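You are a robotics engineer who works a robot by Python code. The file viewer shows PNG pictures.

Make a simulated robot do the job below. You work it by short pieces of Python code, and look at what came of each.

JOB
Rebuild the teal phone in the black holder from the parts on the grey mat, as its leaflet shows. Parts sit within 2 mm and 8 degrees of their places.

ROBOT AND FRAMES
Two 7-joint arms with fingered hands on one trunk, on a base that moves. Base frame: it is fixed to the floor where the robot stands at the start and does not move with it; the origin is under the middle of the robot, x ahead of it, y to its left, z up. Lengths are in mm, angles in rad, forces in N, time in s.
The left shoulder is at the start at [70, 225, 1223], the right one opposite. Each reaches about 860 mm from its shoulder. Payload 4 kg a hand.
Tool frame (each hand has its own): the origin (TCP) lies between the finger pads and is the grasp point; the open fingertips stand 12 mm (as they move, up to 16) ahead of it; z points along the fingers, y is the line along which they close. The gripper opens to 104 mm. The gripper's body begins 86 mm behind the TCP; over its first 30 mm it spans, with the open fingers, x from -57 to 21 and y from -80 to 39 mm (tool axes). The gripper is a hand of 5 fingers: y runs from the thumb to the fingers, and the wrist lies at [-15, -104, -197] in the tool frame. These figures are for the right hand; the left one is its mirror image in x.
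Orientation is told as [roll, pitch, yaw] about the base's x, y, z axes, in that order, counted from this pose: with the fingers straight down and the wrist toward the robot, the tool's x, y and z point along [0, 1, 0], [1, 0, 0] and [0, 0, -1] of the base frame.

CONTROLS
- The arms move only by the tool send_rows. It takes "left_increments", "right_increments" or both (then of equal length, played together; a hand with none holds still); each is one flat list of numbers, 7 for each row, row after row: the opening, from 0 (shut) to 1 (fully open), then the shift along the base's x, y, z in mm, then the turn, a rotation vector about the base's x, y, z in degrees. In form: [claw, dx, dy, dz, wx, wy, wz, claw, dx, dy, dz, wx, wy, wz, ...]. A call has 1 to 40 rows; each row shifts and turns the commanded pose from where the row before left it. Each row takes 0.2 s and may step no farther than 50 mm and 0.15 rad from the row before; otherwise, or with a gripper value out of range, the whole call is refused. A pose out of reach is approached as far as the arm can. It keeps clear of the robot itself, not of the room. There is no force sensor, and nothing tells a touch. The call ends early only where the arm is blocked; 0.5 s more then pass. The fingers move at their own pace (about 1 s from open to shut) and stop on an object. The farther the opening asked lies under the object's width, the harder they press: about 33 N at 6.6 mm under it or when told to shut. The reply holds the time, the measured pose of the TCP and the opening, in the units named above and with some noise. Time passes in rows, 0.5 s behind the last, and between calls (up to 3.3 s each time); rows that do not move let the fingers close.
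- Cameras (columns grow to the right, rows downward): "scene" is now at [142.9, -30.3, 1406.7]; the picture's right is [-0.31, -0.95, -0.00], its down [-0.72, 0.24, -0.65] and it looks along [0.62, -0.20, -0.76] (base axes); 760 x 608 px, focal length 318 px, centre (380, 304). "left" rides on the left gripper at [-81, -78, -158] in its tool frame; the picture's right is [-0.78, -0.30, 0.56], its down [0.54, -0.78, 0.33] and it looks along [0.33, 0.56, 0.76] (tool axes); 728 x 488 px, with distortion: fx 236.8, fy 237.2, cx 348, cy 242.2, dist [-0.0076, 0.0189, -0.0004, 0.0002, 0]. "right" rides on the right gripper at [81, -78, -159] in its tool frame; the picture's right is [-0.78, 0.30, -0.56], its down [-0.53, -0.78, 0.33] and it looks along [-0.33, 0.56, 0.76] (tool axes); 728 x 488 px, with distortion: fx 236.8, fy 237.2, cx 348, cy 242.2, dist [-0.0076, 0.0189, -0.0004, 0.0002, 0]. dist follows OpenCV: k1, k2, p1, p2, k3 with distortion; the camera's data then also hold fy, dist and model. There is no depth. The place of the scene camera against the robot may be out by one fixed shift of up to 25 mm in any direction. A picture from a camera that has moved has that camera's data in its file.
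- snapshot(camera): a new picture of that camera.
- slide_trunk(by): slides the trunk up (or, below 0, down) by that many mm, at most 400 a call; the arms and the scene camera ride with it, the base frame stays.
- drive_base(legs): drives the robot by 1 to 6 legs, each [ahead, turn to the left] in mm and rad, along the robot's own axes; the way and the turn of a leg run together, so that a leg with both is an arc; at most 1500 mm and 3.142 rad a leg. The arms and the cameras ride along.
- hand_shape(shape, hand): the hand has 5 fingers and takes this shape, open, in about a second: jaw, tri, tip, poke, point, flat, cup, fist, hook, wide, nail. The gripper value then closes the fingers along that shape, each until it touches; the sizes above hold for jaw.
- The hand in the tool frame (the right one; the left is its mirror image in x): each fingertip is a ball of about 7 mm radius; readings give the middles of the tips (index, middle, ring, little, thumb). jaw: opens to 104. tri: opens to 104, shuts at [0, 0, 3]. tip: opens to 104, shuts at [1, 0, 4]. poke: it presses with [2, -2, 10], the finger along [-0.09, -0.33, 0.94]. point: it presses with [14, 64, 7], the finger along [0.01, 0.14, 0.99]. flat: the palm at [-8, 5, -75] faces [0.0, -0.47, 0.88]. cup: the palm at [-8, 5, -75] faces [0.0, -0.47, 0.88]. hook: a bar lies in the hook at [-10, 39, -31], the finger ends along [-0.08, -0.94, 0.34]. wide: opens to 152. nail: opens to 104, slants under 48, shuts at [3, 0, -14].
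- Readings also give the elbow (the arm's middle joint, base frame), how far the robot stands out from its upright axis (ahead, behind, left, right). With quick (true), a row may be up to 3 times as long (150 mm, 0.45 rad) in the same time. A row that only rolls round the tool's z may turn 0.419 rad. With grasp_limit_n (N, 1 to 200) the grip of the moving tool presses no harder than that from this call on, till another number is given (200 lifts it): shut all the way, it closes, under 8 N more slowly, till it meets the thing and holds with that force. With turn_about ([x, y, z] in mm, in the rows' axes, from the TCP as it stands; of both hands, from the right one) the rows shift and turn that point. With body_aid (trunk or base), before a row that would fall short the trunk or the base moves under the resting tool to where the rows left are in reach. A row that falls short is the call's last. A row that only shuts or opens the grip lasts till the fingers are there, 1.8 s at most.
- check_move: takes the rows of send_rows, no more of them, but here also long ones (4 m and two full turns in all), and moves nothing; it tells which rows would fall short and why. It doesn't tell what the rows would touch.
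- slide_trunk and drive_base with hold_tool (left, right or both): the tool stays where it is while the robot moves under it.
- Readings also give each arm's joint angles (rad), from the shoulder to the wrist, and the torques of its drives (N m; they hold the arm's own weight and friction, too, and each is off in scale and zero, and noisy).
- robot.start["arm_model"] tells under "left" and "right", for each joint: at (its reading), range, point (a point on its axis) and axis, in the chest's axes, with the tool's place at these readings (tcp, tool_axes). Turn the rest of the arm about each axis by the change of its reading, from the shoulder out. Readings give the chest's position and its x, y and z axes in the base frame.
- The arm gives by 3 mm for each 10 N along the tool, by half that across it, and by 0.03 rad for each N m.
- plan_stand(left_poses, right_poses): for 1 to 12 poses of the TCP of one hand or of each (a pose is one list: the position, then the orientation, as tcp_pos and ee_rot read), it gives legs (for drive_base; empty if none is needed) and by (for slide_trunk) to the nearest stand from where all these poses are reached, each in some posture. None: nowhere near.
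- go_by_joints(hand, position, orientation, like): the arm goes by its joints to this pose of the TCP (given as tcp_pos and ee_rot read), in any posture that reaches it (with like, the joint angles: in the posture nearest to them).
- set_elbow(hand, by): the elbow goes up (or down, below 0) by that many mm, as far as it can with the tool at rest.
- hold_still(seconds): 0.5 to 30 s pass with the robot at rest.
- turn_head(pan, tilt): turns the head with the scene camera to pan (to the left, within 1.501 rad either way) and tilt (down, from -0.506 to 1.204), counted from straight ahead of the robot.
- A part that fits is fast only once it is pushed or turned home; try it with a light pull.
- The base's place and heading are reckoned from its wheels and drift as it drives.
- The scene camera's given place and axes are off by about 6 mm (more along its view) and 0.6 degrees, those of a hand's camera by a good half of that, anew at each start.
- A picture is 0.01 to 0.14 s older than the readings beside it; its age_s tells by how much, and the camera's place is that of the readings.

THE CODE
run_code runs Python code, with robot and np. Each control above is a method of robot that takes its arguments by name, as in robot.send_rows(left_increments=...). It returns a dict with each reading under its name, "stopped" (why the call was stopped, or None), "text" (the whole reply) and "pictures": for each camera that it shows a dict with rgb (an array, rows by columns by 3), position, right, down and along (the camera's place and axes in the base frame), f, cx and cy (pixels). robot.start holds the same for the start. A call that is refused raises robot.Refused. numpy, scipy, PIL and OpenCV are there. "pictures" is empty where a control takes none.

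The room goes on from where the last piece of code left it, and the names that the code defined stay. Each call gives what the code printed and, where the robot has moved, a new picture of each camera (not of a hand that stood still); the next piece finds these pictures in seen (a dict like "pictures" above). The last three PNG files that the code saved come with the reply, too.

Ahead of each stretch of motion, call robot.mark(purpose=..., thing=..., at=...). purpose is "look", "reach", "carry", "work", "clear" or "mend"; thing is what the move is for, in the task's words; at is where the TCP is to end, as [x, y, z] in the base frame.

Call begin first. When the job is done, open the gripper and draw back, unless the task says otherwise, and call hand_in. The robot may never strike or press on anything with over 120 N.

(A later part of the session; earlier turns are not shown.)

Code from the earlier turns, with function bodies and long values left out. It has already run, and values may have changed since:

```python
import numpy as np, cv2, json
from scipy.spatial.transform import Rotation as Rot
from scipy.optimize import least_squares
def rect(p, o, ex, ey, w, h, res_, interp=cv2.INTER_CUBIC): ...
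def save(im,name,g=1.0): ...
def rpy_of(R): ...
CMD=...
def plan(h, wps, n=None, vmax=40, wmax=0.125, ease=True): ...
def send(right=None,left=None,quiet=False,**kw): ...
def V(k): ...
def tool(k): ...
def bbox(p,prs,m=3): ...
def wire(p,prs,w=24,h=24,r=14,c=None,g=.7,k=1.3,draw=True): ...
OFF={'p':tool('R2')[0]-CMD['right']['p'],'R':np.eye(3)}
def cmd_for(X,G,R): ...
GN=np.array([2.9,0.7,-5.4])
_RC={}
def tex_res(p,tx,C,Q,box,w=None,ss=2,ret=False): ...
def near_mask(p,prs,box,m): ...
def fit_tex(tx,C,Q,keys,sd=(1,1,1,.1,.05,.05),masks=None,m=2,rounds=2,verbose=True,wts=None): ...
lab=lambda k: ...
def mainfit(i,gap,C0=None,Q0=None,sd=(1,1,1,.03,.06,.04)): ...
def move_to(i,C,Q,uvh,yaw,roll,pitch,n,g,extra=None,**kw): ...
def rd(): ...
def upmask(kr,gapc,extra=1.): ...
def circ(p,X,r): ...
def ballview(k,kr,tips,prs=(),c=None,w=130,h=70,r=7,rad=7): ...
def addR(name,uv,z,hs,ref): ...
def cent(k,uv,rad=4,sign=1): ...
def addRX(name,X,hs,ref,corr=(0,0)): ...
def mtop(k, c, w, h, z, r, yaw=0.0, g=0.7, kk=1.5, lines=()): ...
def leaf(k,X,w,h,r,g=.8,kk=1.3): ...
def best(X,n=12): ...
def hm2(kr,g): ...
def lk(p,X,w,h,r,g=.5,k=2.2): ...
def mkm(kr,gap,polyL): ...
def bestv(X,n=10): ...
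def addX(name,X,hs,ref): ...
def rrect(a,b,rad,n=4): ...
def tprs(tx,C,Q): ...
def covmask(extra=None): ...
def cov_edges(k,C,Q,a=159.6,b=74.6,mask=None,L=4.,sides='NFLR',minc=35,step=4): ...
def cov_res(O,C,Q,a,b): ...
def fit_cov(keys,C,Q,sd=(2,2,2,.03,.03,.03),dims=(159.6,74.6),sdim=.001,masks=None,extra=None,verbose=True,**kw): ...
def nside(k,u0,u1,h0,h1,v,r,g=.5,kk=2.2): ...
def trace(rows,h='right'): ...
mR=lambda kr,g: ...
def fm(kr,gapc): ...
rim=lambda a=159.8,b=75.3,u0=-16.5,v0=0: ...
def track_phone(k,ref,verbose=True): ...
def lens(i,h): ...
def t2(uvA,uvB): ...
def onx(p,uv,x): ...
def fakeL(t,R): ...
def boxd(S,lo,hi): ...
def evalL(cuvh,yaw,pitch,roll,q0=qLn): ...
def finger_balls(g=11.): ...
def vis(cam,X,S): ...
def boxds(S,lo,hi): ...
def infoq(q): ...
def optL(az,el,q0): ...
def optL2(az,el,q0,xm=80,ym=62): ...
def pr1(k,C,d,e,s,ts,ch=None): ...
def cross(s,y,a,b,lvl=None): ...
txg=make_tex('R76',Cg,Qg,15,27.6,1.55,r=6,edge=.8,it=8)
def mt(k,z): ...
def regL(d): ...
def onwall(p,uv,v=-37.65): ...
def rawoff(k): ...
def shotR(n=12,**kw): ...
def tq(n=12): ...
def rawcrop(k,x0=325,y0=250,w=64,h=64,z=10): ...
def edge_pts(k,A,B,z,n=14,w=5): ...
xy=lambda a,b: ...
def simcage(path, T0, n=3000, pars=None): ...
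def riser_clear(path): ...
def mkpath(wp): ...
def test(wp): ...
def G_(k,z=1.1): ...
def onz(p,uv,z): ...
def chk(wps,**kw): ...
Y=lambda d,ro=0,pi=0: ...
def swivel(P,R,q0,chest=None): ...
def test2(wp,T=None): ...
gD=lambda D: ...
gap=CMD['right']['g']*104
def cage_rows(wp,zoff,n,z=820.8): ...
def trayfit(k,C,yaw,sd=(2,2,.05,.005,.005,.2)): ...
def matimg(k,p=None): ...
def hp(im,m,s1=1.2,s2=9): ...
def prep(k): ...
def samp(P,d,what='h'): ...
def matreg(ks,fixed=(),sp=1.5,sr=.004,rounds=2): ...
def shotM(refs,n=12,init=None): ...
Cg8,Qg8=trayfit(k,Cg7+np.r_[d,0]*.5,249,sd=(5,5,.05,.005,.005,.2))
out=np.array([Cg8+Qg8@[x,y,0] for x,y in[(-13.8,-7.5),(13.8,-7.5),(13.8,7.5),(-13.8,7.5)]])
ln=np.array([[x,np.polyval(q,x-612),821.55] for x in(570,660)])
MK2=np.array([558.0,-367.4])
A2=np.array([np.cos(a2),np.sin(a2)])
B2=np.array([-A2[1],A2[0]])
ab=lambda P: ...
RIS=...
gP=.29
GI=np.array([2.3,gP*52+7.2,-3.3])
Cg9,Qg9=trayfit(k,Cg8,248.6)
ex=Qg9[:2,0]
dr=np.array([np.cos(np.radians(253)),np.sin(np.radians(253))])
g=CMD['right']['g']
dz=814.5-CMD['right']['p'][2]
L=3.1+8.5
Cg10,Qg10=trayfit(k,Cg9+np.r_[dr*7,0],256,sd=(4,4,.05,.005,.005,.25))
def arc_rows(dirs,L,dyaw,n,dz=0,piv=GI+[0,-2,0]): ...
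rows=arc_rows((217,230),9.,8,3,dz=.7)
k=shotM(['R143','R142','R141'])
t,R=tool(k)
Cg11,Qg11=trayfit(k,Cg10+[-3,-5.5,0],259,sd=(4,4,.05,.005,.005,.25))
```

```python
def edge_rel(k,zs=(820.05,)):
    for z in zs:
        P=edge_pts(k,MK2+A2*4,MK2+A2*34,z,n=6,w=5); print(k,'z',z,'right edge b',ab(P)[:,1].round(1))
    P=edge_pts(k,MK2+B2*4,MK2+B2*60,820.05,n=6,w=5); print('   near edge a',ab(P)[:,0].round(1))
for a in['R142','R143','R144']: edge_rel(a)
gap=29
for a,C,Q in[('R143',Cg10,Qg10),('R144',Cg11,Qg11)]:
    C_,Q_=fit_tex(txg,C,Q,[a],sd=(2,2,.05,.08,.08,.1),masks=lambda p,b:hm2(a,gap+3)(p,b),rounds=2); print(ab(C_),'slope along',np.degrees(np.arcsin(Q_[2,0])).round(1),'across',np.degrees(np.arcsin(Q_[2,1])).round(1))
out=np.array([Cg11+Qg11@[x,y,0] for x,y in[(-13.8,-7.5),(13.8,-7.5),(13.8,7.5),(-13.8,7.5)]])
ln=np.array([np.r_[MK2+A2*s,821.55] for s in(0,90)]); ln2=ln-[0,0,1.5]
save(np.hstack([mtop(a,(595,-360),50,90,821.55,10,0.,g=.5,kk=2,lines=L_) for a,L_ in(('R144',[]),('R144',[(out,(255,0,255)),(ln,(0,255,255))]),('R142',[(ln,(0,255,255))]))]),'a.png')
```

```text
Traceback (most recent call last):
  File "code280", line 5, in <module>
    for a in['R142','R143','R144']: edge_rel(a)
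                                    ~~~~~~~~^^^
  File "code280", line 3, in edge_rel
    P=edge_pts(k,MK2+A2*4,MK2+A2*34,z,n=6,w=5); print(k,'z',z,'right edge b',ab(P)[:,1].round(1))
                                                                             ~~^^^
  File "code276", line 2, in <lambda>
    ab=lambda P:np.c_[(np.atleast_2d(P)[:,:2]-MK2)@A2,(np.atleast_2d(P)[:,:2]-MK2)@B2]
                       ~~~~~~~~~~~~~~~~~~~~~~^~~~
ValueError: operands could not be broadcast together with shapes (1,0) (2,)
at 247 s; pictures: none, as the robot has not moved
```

```python
def edge_col(k,A,B,z,n=6,w=5):
    A=np.array([*A,z],float);B=np.array([*B,z],float); e=(B-A)/np.linalg.norm(B-A); nn=np.array([e[1],-e[0],0]); L=np.linalg.norm(B-A)
    im=rect(V(k),A-nn*w,e,nn,L,2*w,8); im=(im[...,0]+im[...,1])/2-im[...,2]; out=[]
    for c in np.array_split(np.arange(im.shape[1]),n):
        pr=im[:,c].mean(1); lo,hi=pr[:12].mean(),pr[-12:].mean(); m=(lo+hi)/2; s=np.sign(hi-lo); d=s*(pr-m); j=np.where((d[:-1]<0)&(d[1:]>=0))[0]
        if len(j)==0 or abs(hi-lo)<4: continue
        j=j[np.argmin(abs(j-40))]; t=(j+d[j]/(d[j]-d[j+1])+.5)/8-w; out.append((A+e*(c.mean()+.5)/8+nn*t)[:2])
    return np.array(out).reshape(-1,2)
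for a in['R142','R143','R144']:
    print(a,'right b',ab(edge_col(a,MK2+A2*4,MK2+A2*34,820.05))[:,1].round(1),'near a',ab(edge_col(a,MK2+B2*4,MK2+B2*60,820.05))[:,0].round(1))
for a,s0,s1 in[('R141',120,180),('R141',34,43),('R139',75,180),('R135',95,180)]: print(a,'top edge b',ab(edge_col(a,MK2+A2*s0,MK2+A2*s1,821.55))[:,1].round(1))
gap=29
for a,C,Q in[('R143',Cg10,Qg10),('R144',Cg11,Qg11)]:
    C_,Q_=fit_tex(txg,C,Q,[a],sd=(2,2,.05,.08,.08,.1),masks=lambda p,b:hm2(a,gap+3)(p,b),rounds=2); print(ab(C_),'slope along',np.degrees(np.arcsin(Q_[2,0])).round(1),'across',np.degrees(np.arcsin(Q_[2,1])).round(1))
out=np.array([Cg11+Qg11@[x,y,0] for x,y in[(-13.8,-7.5),(13.8,-7.5),(13.8,7.5),(-13.8,7.5)]])
ln=np.array([np.r_[MK2+A2*s,821.55] for s in(0,90)])
save(np.hstack([mtop(a,(595,-360),50,90,821.55,10,0.,g=.5,kk=2,lines=L_) for a,L_ in(('R144',[]),('R144',[(out,(255,0,255)),(ln,(0,255,255))]),('R142',[(ln,(0,255,255))]))]),'a.png')
```

```text
R142 right b [-1.9 -1.9 -1.9 -2.  -1.9 -1.9] near a [-1.2 -1.2 -1.3 -1.3 -1.3 -1.2]
R143 right b [-2.1 -2.2 -2.2 -2.2 -2.2 -2.1] near a [-1.3 -1.2 -1.3 -1.3 -1.3 -1.3]
R144 right b [-2.3 -2.3 -2.3 -2.3 -2.3 -2.3] near a [-1.3 -1.3 -1.3 -1.3 -1.4 -1.4]
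R141 top edge b [ 0.4 -0.1 -0.1 -0.  -0.1  0. ]
R141 top edge b [-0.8 -0.6 -0.5 -0.5 -0.5 -0.4]
R139 top edge b [0.8 0.7 0.6 0.6 0.6 0.6]
R135 top edge b [0.4 0.4 0.4 0.4 0.4 0.4]
top centre [ 612.52 -350.14  823.2 ] uvh [128.15 135.46 -17.67] yaw -111.14 (to phone -120.56) left-up 1.8 far-down 3.3 err 3.5
[[56.55789973  8.46771593]] slope along -3.3 across 1.8
top centre [ 609.25 -359.66  823.17] uvh [137.   130.67 -17.69] yaw -105.50 (to phone -114.92) left-up 2.0 far-down 3.3 err 3.5
[[51.83233301 -0.41647825]] slope along -3.3 across 2.0
at 247 s; pictures: a.png
```

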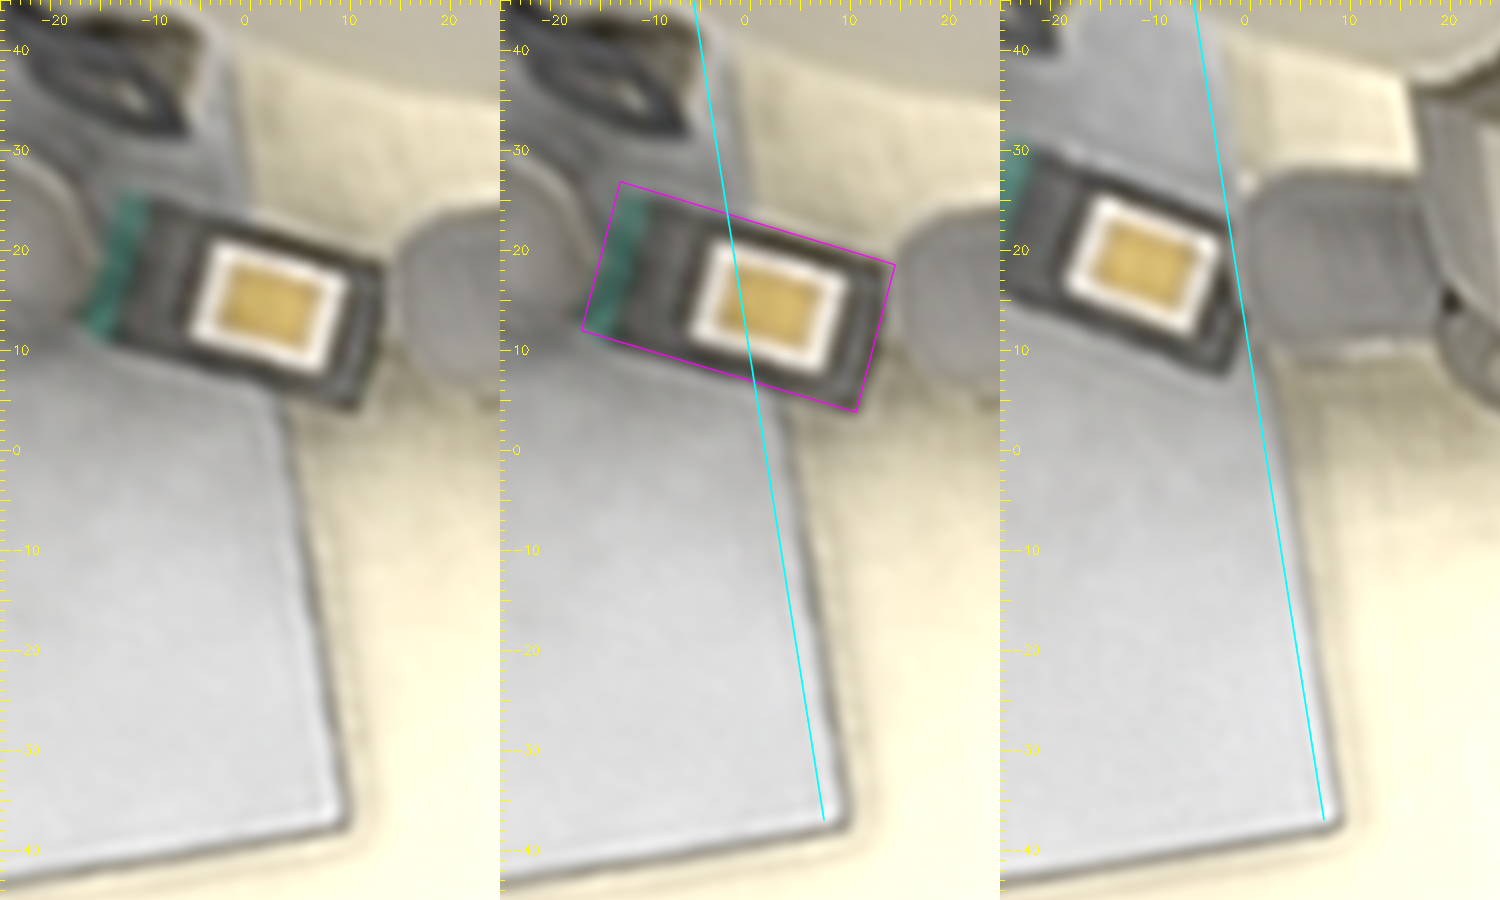

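```python
rows=arc_rows((258,264),3.6,8,3,dz=1.0)
print(robot.check_move(right_increments=[float(v) for v in rows.ravel()])['text'][:30])
robot.mark(purpose='work',thing='SIM tray',at=[float(v) for v in CMD['right']['p']+rows[:,1:4].sum(0)])
r=send(right=rows,grasp_limit_n=5)
k=shotM(['R144','R143','R142'])
t,R=tool(k)
Cg12,Qg12=trayfit(k,Cg11+[0,-3.5,0],261,sd=(3,3,.05,.08,.08,.2))
print('slope along',np.degrees(np.arcsin(Qg12[2,0])).round(1),'across',np.degrees(np.arcsin(Qg12[2,1])).round(1))
print('index in tray',Qg12.T@(t+R@GI-Cg12)); print('right b',ab(edge_col(k,MK2+A2*4,MK2+A2*34,820.05))[:,1].round(1))
save(np.hstack([rawcrop('R144',310,230,90,90,8),rawcrop(k,310,230,90,90,8)]),'b.png')
```

```text
every row is in reach
right fi
t 248.3 stopped None
right [610.8, -360.3, 818.8] [-0.005, -0.018, 1.541] gap 30.2 tips [[2.0, 22.1, -13.8], [-8.3, -4.1, -47.0], [-25.4, -7.1, -55.9], [-36.4, -8.3, -61.2], [1.7, -22.8, -14.2]] q [1.107, 0.515, -0.902, 0.316, 1.693, -1.508, -1.913] tq [10.24, 4.16, 2.31, 4.09, 0.08, -0.16, -0.1]
  cmd right [ 611.67 -359.71  816.2 ] [-0.0052 -0.0175  1.5359] 0.29 pics []
R145 tcp [ 608.03 -369.75  820.35] off [ -3.64 -10.04   4.15] rpy [-4.000e-02 -8.200e-01  8.859e+01] dv [-2.5 -9.4  3.1] [-5.3  2.4  9. ] corr [np.float64(0.98), np.float64(0.97), np.float64(0.96)]
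raw [-0.04 -0.55  1.7 ]
top centre [ 608.86 -363.08  823.18] uvh [140.31 129.72 -17.69] yaw -96.86 (to phone -106.28) left-up 1.2 far-down 5.9 err 3.7
tcp z 820.35 pinch in tray [ 6.08 -2.9   3.28] tray ab [[50.9  -3.74]] yaw 263.1 theta 95.4
slope along -5.9 across 1.1
index in tray [-15.1929753   -4.43792526  -0.68513407]
right b [-2.1 -2.1 -2.2 -2.2 -2.3 -2.3]
at 248 s; pictures: scene, right, b.png
```

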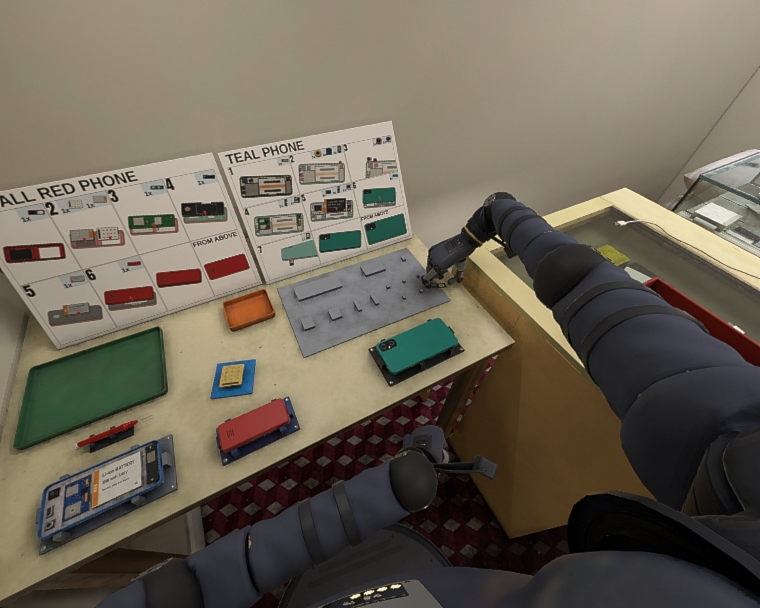

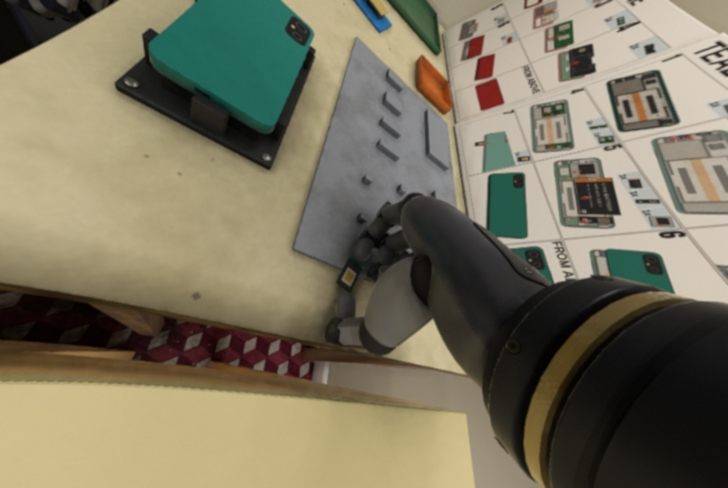

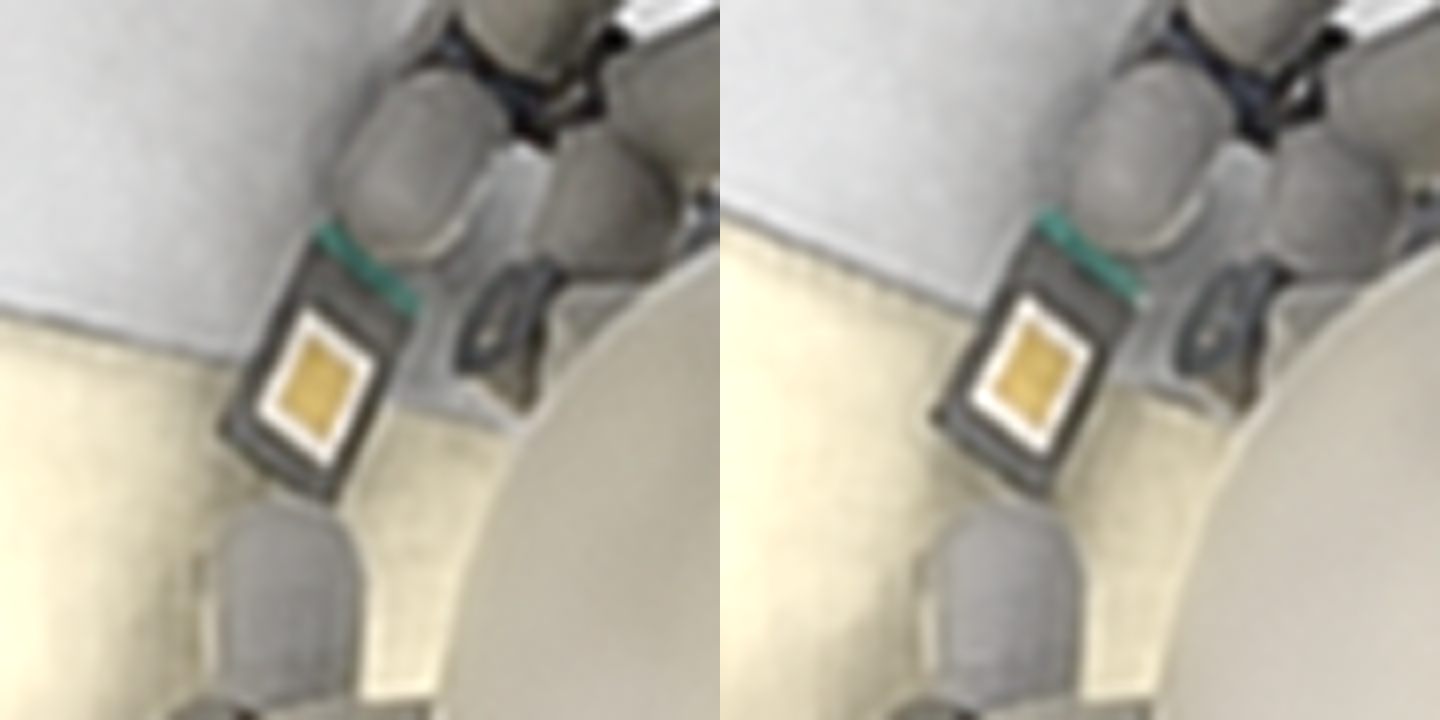

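```python
GM=np.array([2.9,1.6,-3.3])   # middle between the nail fronts, at their lowest level (this gauge)
gO=21/104; R1=Y(-4,-.3,-.6); OFF['p']=np.array([-2.7,-5.8,0.3])
Qf=Rot.from_euler('z',np.radians(263.1)).as_matrix(); Cc=Cg12+np.r_[B2*1.7+A2*.8,0]
X1=Cc+Qf@[-10.8,0,0]; X1[2]=821.55+4.5
p1=cmd_for(X1,GM,R1); p0=CMD['right']['p']; print(p0,p1)
robot.mark(purpose='reach',thing='SIM tray',at=[float(v) for v in p1])
pre=np.array([[gP,0.1,3,1.5,0,0,0],[gP,0,1,6,0,0,0]]); sv=dict(CMD['right']); CMD['right']['p']=p0+pre[:,1:4].sum(0)
rows=plan('right',[(np.r_[.5*(p0+p1)[:2]+[0,4],828],Y(50,-.3,-.8),.25),(np.r_[p1[:2],826.5],Y(2,-.3,-.6),gO),(p1,R1,gO)],wmax=.145)
for P,R,g in trace(rows):
    c=P+OFF['p']+R@GN; e=R[:2,1]; print(c.round(1),round(g,2),[(round(float((Q_-c[:2])@e)),round(float(np.cross(e,Q_-c[:2])))) for Q_,_ in RIS[:2]])
CMD['right']['p']=p0
r=send(right=np.vstack([pre,rows]),grasp_limit_n=5)
k=shotM(['R140','R141','R139'])
t,R=tool(k)
Cg13,Qg13=trayfit(k,Cc,263,sd=(3,3,.05,.08,.08,.2))
print('slope along',np.degrees(np.arcsin(Qg13[2,0])).round(1),'across',np.degrees(np.arcsin(Qg13[2,1])).round(1))
print('pinch in tray',Qg13.T@(t+R@GM-Cg13)); print('right b',ab(edge_col(k,MK2+A2*100,MK2+A2*170,821.55))[:,1].round(1))
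save(rawcrop(k,310,240,90,90,9),'b.png')
```

```text
[ 611.66939408 -359.71299885  816.2       ] [ 611.61202319 -347.55638846  822.44865542]
[ 606.2 -360.1  829.9] 0.29 [(53, 8), (45, -42)]
[ 606.2 -359.1  830.6] 0.28 [(52, 12), (46, -39)]
[ 606.3 -357.9  831.4] 0.28 [(49, 16), (48, -35)]
[ 606.4 -356.5  832.2] 0.27 [(46, 21), (50, -30)]
[ 606.6 -355.2  833. ] 0.26 [(42, 25), (52, -25)]
[ 606.8 -353.9  833.5] 0.26 [(37, 30), (54, -19)]
[ 607.1 -353.   833.7] 0.25 [(32, 34), (55, -12)]
[ 607.5 -352.2  833.7] 0.24 [(26, 38), (55, -4)]
[ 607.9 -351.6  833.5] 0.23 [(20, 41), (55, 3)]
[ 608.3 -351.   833.3] 0.23 [(14, 43), (53, 10)]
[ 608.6 -350.7  833.1] 0.22 [(7, 44), (51, 17)]
[ 609.  -350.4  832.7] 0.21 [(1, 45), (48, 23)]
[ 609.3 -350.4  832.3] 0.2 [(-4, 45), (45, 28)]
[ 609.5 -350.4  831.5] 0.2 [(-7, 44), (43, 31)]
[ 609.7 -350.5  829.6] 0.2 [(-9, 44), (41, 33)]
[ 609.8 -350.5  828.1] 0.2 [(-11, 44), (40, 34)]
t 252.2 stopped None
right [611.0, -349.0, 823.3] [-0.003, -0.01, -0.069] gap 20.7 tips [[2.1, 18.0, -14.4], [-8.3, -4.4, -45.8], [-25.7, -6.4, -54.9], [-36.7, -9.5, -61.9], [2.9, -17.6, -14.7]] q [0.705, 0.899, -0.913, 1.497, 0.684, -0.913, 0.677] tq [7.58, 6.17, 9.75, 6.01, -0.28, 0.36, -0.08]
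  cmd right [ 611.61 -347.56  822.45] [-0.0052 -0.0105 -0.0698] 0.202 pics []
R146 tcp [ 608.8  -352.79  824.47] off [-2.81 -5.23  2.02] rpy [-0.03 -0.55 -3.31] dv [-4.7 -6.   2.6] [ 1.   1.1 13.4] corr [np.float64(0.8), np.float64(0.82), np.float64(0.75)]
raw [ 0.92 -0.43 -0.38]
top centre [ 608.24 -362.49  823.15] uvh [139.62 129.21 -17.72] yaw -101.82 (to phone -111.24) left-up -10.0 far-down 16.5 err 4.6
tcp z 824.47 pinch in tray [-13.96  -1.71   2.63] tray ab [[50.39 -3.05]] yaw 258.2 theta 8.5
slope along -16.5 across -9.5
pinch in tray [-13.50010451  -0.46095954   0.77681452]
right b [ 0.2 -0.1  0.1  0.1  0.   0.1]
at 252 s; pictures: scene, right, b.png
```

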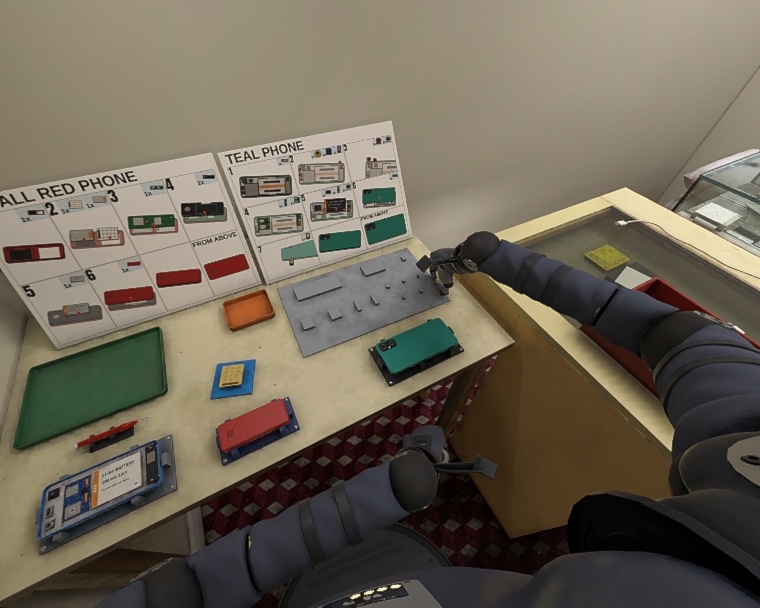

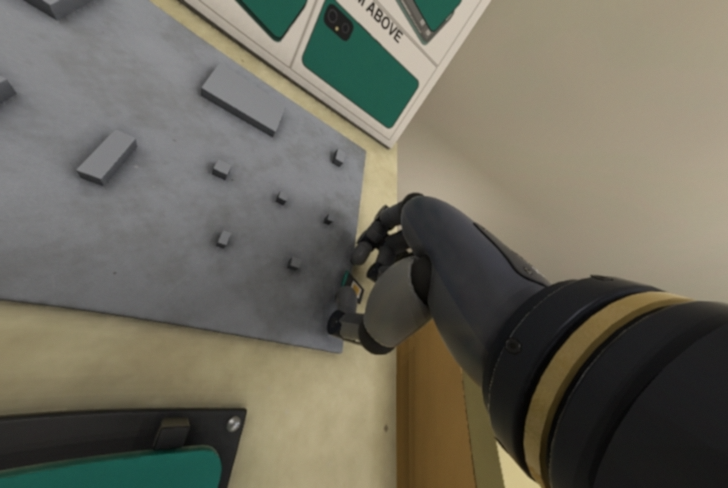

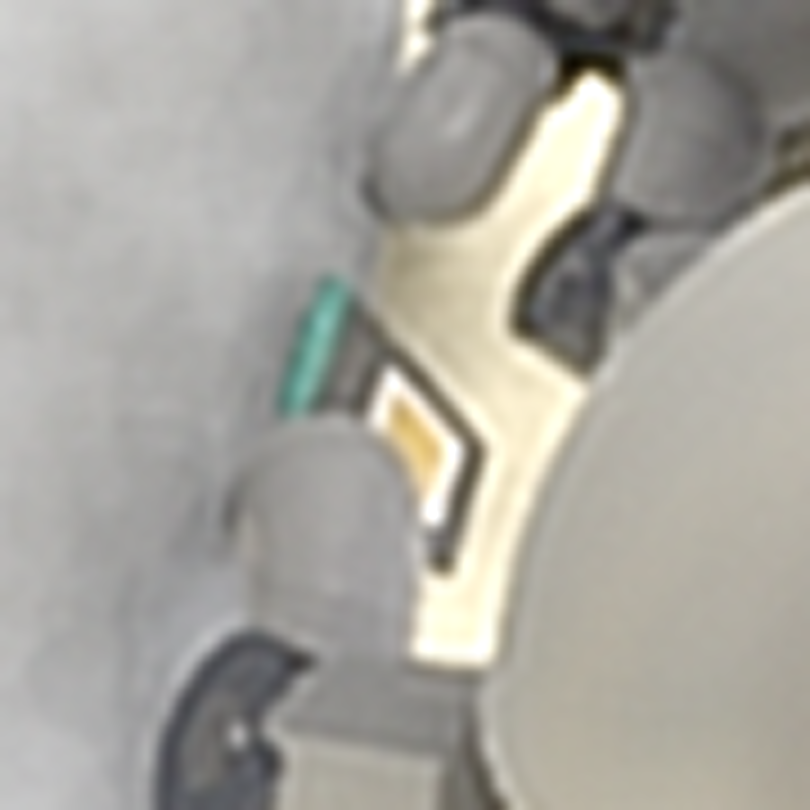

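```python
k='R146'; t,R=tool(k); res=[]
def Qtilt(yaw,al):
    return Rot.from_rotvec(np.r_[A2,0]*np.radians(al)).as_matrix()@Rot.from_euler('z',np.radians(yaw)).as_matrix()
def seesaw(x):   # a, distance of centre past the edge (along the slope), yaw, tilt about the edge
    Qe=Rot.from_rotvec(np.r_[A2,0]*np.radians(x[3])).as_matrix(); Q=Qe@Rot.from_euler('z',np.radians(x[2])).as_matrix()
    C=np.r_[MK2+A2*x[0]+B2*EB,821.55]+Qe@np.r_[-B2*x[1],1.55]; return C,Q
EB=-0.3
def fit_see(k,x0,gap):
    p=V(k); x=np.array(x0,float); mk=hm2(k,gap)
    for rd in range(3):
        _RC.clear(); prs=tprs(txg,*seesaw(x)); b=np.array(bbox(p,prs,3)); w=near_mask(p,prs,b,2)*mk(p,b)
        f=lambda x:tex_res(p,txg,*seesaw(x),b,w)/4; st=np.array([.06,.06,.3,.3])
        jac=lambda x:np.stack([(f(x+np.eye(4)[j]*st[j])-f(x-np.eye(4)[j]*st[j]))/(2*st[j]) for j in range(4)],1)
        s=least_squares(f,x,jac,loss='soft_l1',f_scale=1.5,max_nfev=15,x_scale=st); x=s.x
    return x,np.sqrt((s.fun**2).sum()/(3*w.sum()))*4
for x0 in[(50.5,3,262,18),(50.5,3,262,28),(51,4,266,24)]:
    x,e=fit_see(k,x0,21); C,Q=seesaw(x); print(x.round(1),e.round(2),'lowest',min((C+Q@[13.8,y,-1.55])[2] for y in(-7.5,7.5)).round(1),'cap top',[(C+Q@[-13.8,y,0])[2].round(1) for y in(-7.5,7.5)]); res.append((e,x))
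x=min(res,key=lambda a:a[0])[1]; C,Q=seesaw(x)
Cf,Qf=fit_tex(txg,C,Q,[k],sd=(2,2,.3,.15,.15,.15),masks=lambda p,b:hm2(k,21)(p,b),rounds=3); print('free: slope',np.degrees(np.arcsin(Qf[2,:2])).round(1),'seesaw slope',np.degrees(np.arcsin(Q[2,:2])).round(1))
save(np.hstack([wire(V(k),tprs(txg,C,Q),40,40,18,g=.5,k=2),wire(V(k),tprs(txg,C,Q),40,40,18,g=.5,k=2,draw=False)]),'a.png')
```

```text
[ 50.5   3.  260.   17.7] 4.4 lowest 815.9 cap top [np.float64(826.8), np.float64(825.3)]
[ 50.4   3.  260.1  17.6] 4.54 lowest 816.0 cap top [np.float64(826.8), np.float64(825.3)]
[ 50.4   3.  260.   17.5] 4.54 lowest 816.0 cap top [np.float64(826.8), np.float64(825.3)]
top centre [ 609.09 -363.45  821.48] uvh [140.72 129.89 -19.38] yaw -102.30 (to phone -111.72) left-up -9.9 far-down 15.8 err 4.4
free: slope [-15.8  -9.6] seesaw slope [-16.7  -5.7]
at 252 s; pictures: a.png
```

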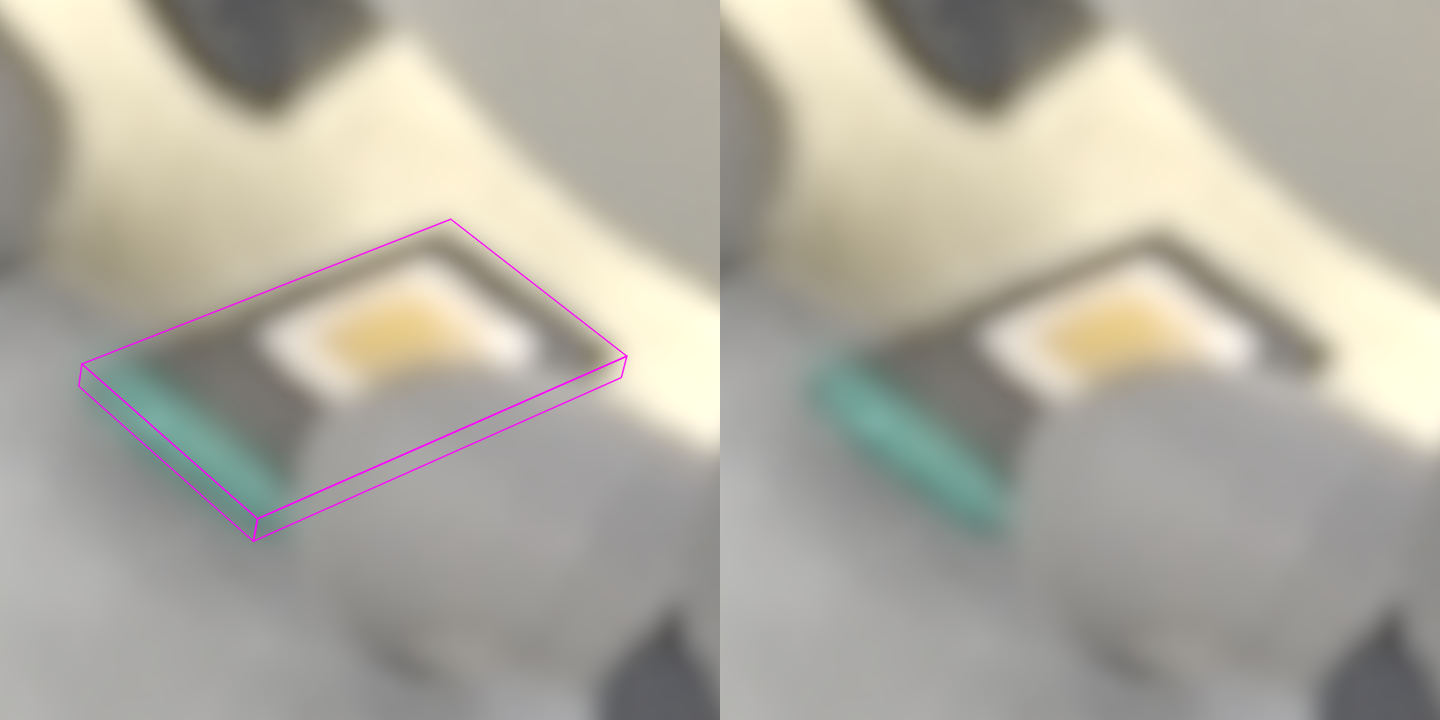

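```python
xs=x.copy(); Cs,Qs=seesaw(xs)
Rrel=Rot.from_euler('z',np.radians(90)).as_matrix()@Y(4,0,-1.0)   # tool in the tray frame
print((Rrel).round(2))
Ral=Qs@Rrel
cand=[Ral@Rot.from_euler('y',np.radians(s)).as_matrix() for s in(7,-7)]; Rg=min(cand,key=lambda M:M[2,2])
print('aligned',np.degrees(rpy_of(Ral)).round(1),'grip',np.degrees(rpy_of(Rg)).round(1))
t,R=tool('R146'); OFFR=R@CMD['right']['R'].T; Rc=OFFR.T@Rg
Xg=Cs+Qs@[-11,0,-2.3]; print('pinch',Xg.round(2),'index front',(Xg+Rg@[0,7.5,0]).round(2),ab(Xg+Rg@[0,7.5,0]).round(1),'thumb front',(Xg+Rg@[0,-7.5,0]).round(2))
p1=Xg+[0,0,1.6]-Rg@GM-OFF['p']
for nm,G_t in[('idx open',[2.5,15,-3.3]),('idx DIP',[3,34,-6.4]),('mid',[-14,20,-18]),('side',[-58,0,-60])]: print(nm,(Xg+Rg@(np.array(G_t)-GM)).round(1),ab(Xg+Rg@(np.array(G_t)-GM)).round(1))
gO=17/104
robot.mark(purpose='reach',thing='SIM tray',at=[float(v) for v in p1])
rows=plan('right',[(p1,Rc,gO)],n=3); print(rows.round(2))
r=send(right=rows,grasp_limit_n=5)
k=shotM(['R146','R140','R141']); t,R=tool(k)
x,e=fit_see(k,xs,17); print(x.round(1),e.round(2)); C,Q=seesaw(x); print('pinch in tray',Q.T@(t+R@GM-C),'index low',(t+R@[2.5,13,-3.3]).round(2))
save(rawcrop(k,310,240,90,90,9),'b.png')
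```

```text
[[-1.   -0.07 -0.  ]
 [-0.07  1.    0.02]
 [ 0.    0.02 -1.  ]]
aligned [17.1  3.6 -5.6] grip [10.1  3.6 -5.6]
pinch [ 610.29 -352.05  823.07] index front [ 617.74 -352.78  822.6 ] [[61.3  5. ]] thumb front [ 602.84 -351.32  823.53]
idx open [ 623.6 -353.7  822.2] [[66.9  3.2]]
idx DIP [ 642.6 -355.7  824.1] [[85.4 -1.7]]
mid [ 627.4 -373.   833.4] [[ 67.7 -16.5]]
side [ 604.7 -421.7  868.2] [[ 37.6 -61. ]]
[[ 0.19 -0.16 -0.39 -0.98  2.98  0.9  -0.73]
 [ 0.17 -0.24 -0.58 -1.48  4.49  1.36 -1.1 ]
 [ 0.16 -0.16 -0.39 -0.98  2.98  0.9  -0.73]]
t 253.4 stopped None
right [611.3, -349.6, 819.2] [0.173, 0.063, -0.109] gap 16.9 tips [[3.1, 16.1, -13.7], [-8.3, -4.4, -45.8], [-25.7, -6.4, -54.9], [-35.8, -7.5, -62.2], [2.4, -16.9, -15.6]] q [0.7, 0.904, -0.871, 1.403, 0.934, -0.86, 0.581] tq [8.2, 6.42, 8.56, 5.86, -0.19, 0.36, 0.07]
  cmd right [ 611.06 -348.91  819.  ] [ 0.1715  0.0611 -0.1101] 0.163 pics []
R147 tcp [ 608.08 -354.84  820.5 ] off [-2.98 -5.93  1.51] rpy [ 9.96  3.66 -5.62] dv [-1.5 -4.9  0.2] [ 0.3  2.1 10.9] corr [np.float64(0.87), np.float64(0.83), np.float64(0.85)]
raw [-1.72 -1.8   1.41]
[ 50.5   3.  260.7  16.2] 2.78
pinch in tray [-10.54869106  -0.08354674  -0.89469411] index low [ 621.41 -354.25  823.35]
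at 253 s; pictures: scene, right, b.png
```

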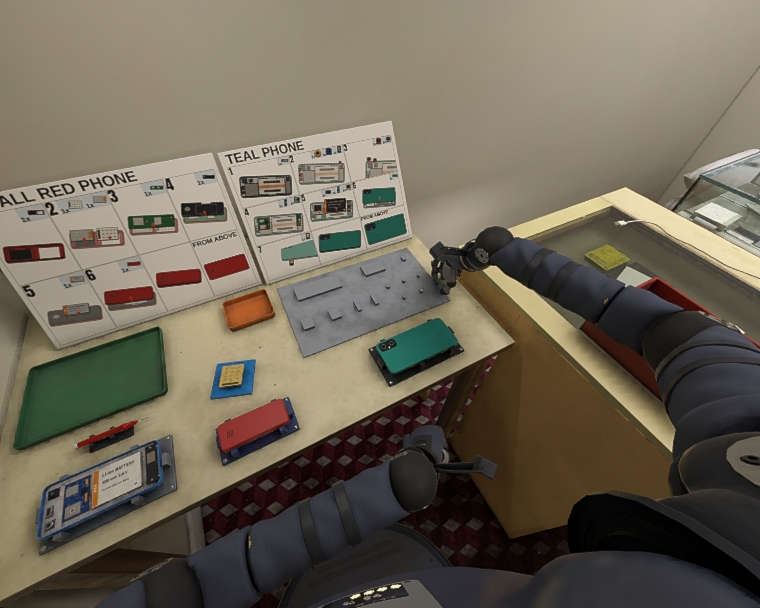

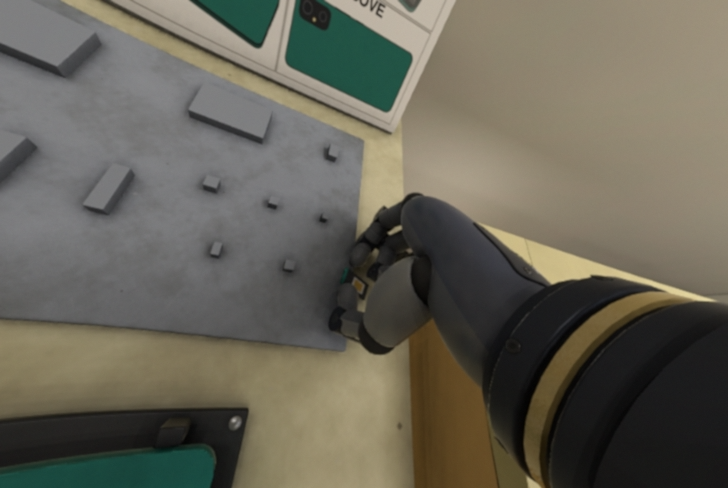

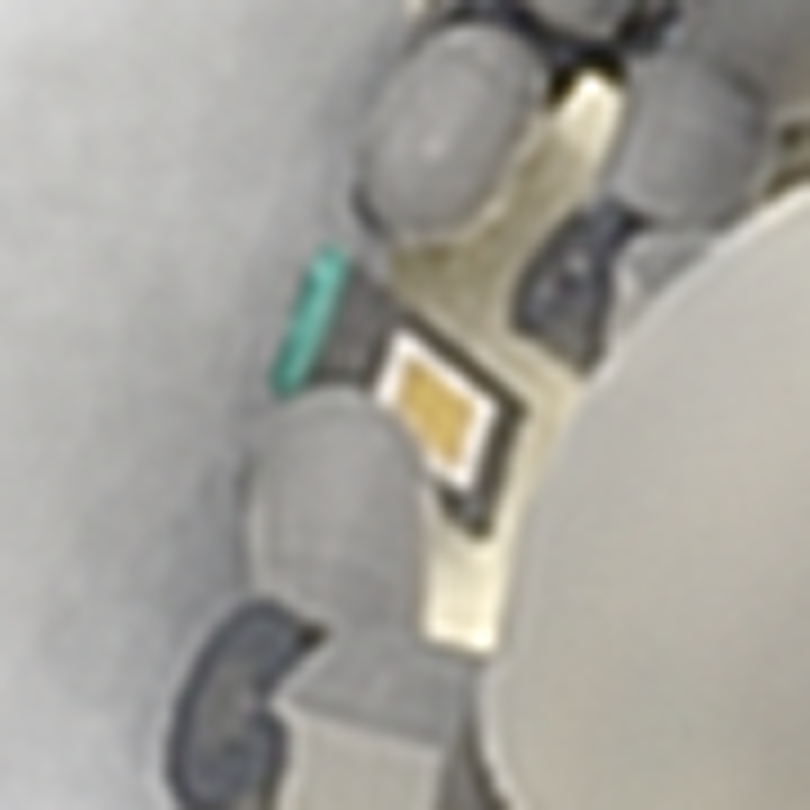

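```python
d=np.array([0.1,0.6,-1.9]); g=CMD['right']['g']
robot.mark(purpose='reach',thing='SIM tray',at=[float(v) for v in CMD['right']['p']+d])
r=send(right=[[g,*d,0,0,0],[g,0,0,0,0,0,0],[.07,0,0,0,0,0,0]],grasp_limit_n=5)
k=shotM(['R147','R146']); t,R=tool(k)
Cs,Qs=seesaw(x)
Cf,Qf=fit_tex(txg,Cs,Qs,[k],sd=(1.5,1.5,.3,.1,.1,.15),masks=lambda p,b:hm2(k,11)(p,b),rounds=3); print('slope',np.degrees(np.arcsin(Qf[2,:2])).round(1),'pinch in tray',Qf.T@(t+R@GM-Cf))
save(np.hstack([rawcrop('R147',310,240,90,90,8),rawcrop(k,310,240,90,90,8)]),'b.png')
```

```text
t 254.8 stopped None
right [610.3, -348.7, 818.8] [0.171, 0.063, -0.109] gap 12.2 tips [[4.4, 12.9, -14.2], [-9.5, -3.9, -55.4], [-24.5, -6.7, -62.1], [-35.7, -7.0, -67.7], [3.1, -13.3, -15.2]] q [0.7, 0.902, -0.871, 1.401, 0.93, -0.859, 0.583] tq [7.61, 7.08, 8.98, 5.4, -0.02, 0.4, -0.03]
  cmd right [ 611.16 -348.31  817.1 ] [ 0.1715  0.0611 -0.1101] 0.07 pics []
R148 tcp [ 608.33 -354.29  819.61] off [-2.83 -5.98  2.51] rpy [ 9.89  3.69 -5.63] dv [-2.5 -5.4  0.7] [-0.3  3.7 10.4] corr [np.float64(0.98), np.float64(0.87)]
raw [-0.34 -1.17  1.99]
top centre [ 609.27 -363.36  823.62] uvh [140.66 130.08 -17.25] yaw -99.77 (to phone -109.19) left-up -4.2 far-down 8.9 err 3.4
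slope [-8.9 -4.2] pinch in tray [-11.01148336  -0.6392393   -2.14403433]
at 255 s; pictures: scene, right, b.png
```

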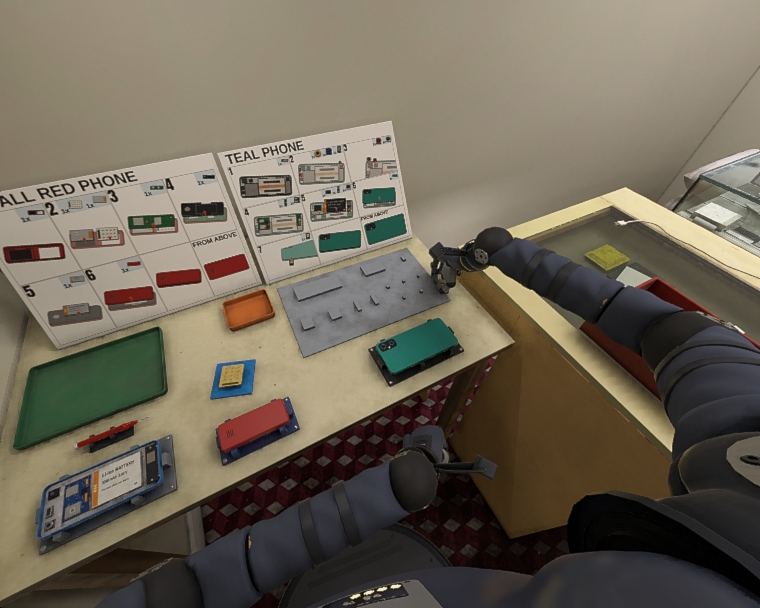

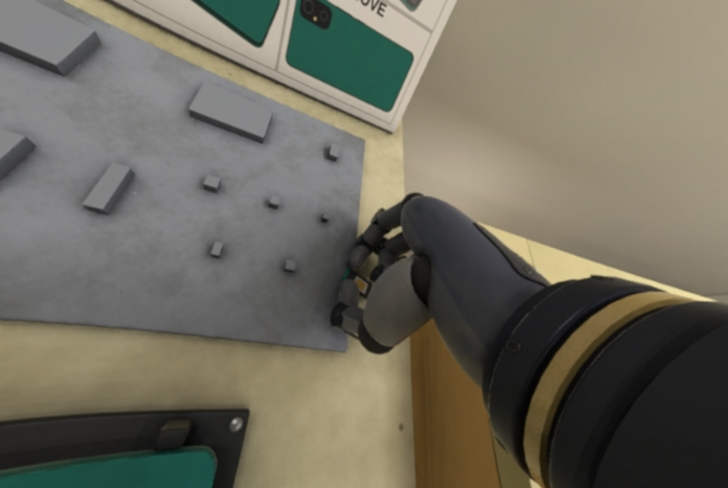

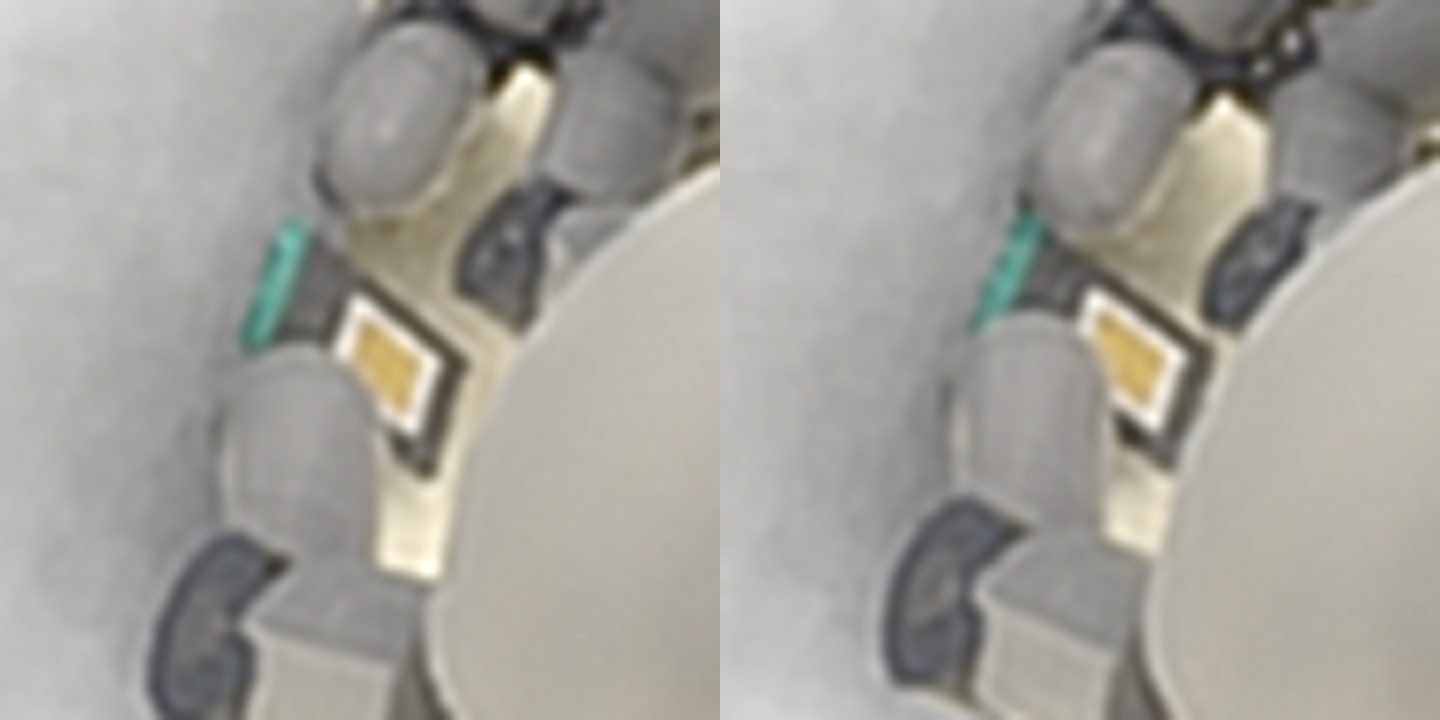

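```python
tA,RA=tool(k); cTa,QTa=RA.T@(Cf-tA),RA.T@Qf
robot.mark(purpose='carry',thing='SIM tray',at=[float(v) for v in CMD['right']['p']+[0,0,12]])
r=send(right=[[.07,0,0,4,0,0,0],[.07,0,0,8,0,0,0]],grasp_limit_n=5)
kA=k; k=shotM(['R147','R146']); t,R=tool(k)
Cf2,Qf2=fit_tex(txg,t+R@cTa,R@QTa,[k],sd=(1.5,1.5,.3,.1,.1,.15),masks=lambda p,b:hm2(k,11)(p,b),rounds=3); cT,QT=R.T@(Cf2-t),R.T@Qf2
print(cTa.round(2),cT.round(2)); print(QTa.round(3),'\n',QT.round(3))
save(np.hstack([rawcrop(kA,310,240,90,90,8),rawcrop(k,310,240,90,90,8)]),'b.png')
```

```text
t 255.6 stopped None
right [610.2, -349.0, 830.9] [0.171, 0.063, -0.109] gap 12.0 tips [[3.4, 12.8, -13.6], [-8.3, -3.0, -57.1], [-24.8, -6.2, -63.7], [-36.2, -5.7, -68.3], [3.1, -13.3, -15.2]] q [0.709, 0.915, -0.864, 1.429, 0.934, -0.885, 0.592] tq [8.18, 6.45, 9.47, 4.86, -0.1, 0.31, -0.03]
  cmd right [ 611.16 -348.31  829.1 ] [ 0.1715  0.0611 -0.1101] 0.07 pics []
R149 tcp [ 607.61 -353.86  831.3 ] off [-3.55 -5.56  2.2 ] rpy [ 9.87  3.7  -5.64] dv [-3.  -5.3  1.4] [ 2.6  3.4 12.4] corr [np.float64(0.91), np.float64(0.88)]
raw [-0.66 -1.47  1.16]
top centre [ 607.89 -362.73  835.98] uvh [139.8  128.82  -4.89] yaw -102.82 (to phone -112.24) left-up -4.3 far-down 9.6 err 2.8
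[-8.1   1.56 -5.59] [-7.85  0.84 -6.17]
[[-0.998 -0.061  0.013]
 [-0.061  0.998 -0.001]
 [-0.013 -0.002 -1.   ]] 
 [[-0.994 -0.112 -0.003]
 [-0.112  0.994 -0.009]
 [ 0.004 -0.009 -1.   ]]
at 256 s; pictures: scene, right, b.png
```

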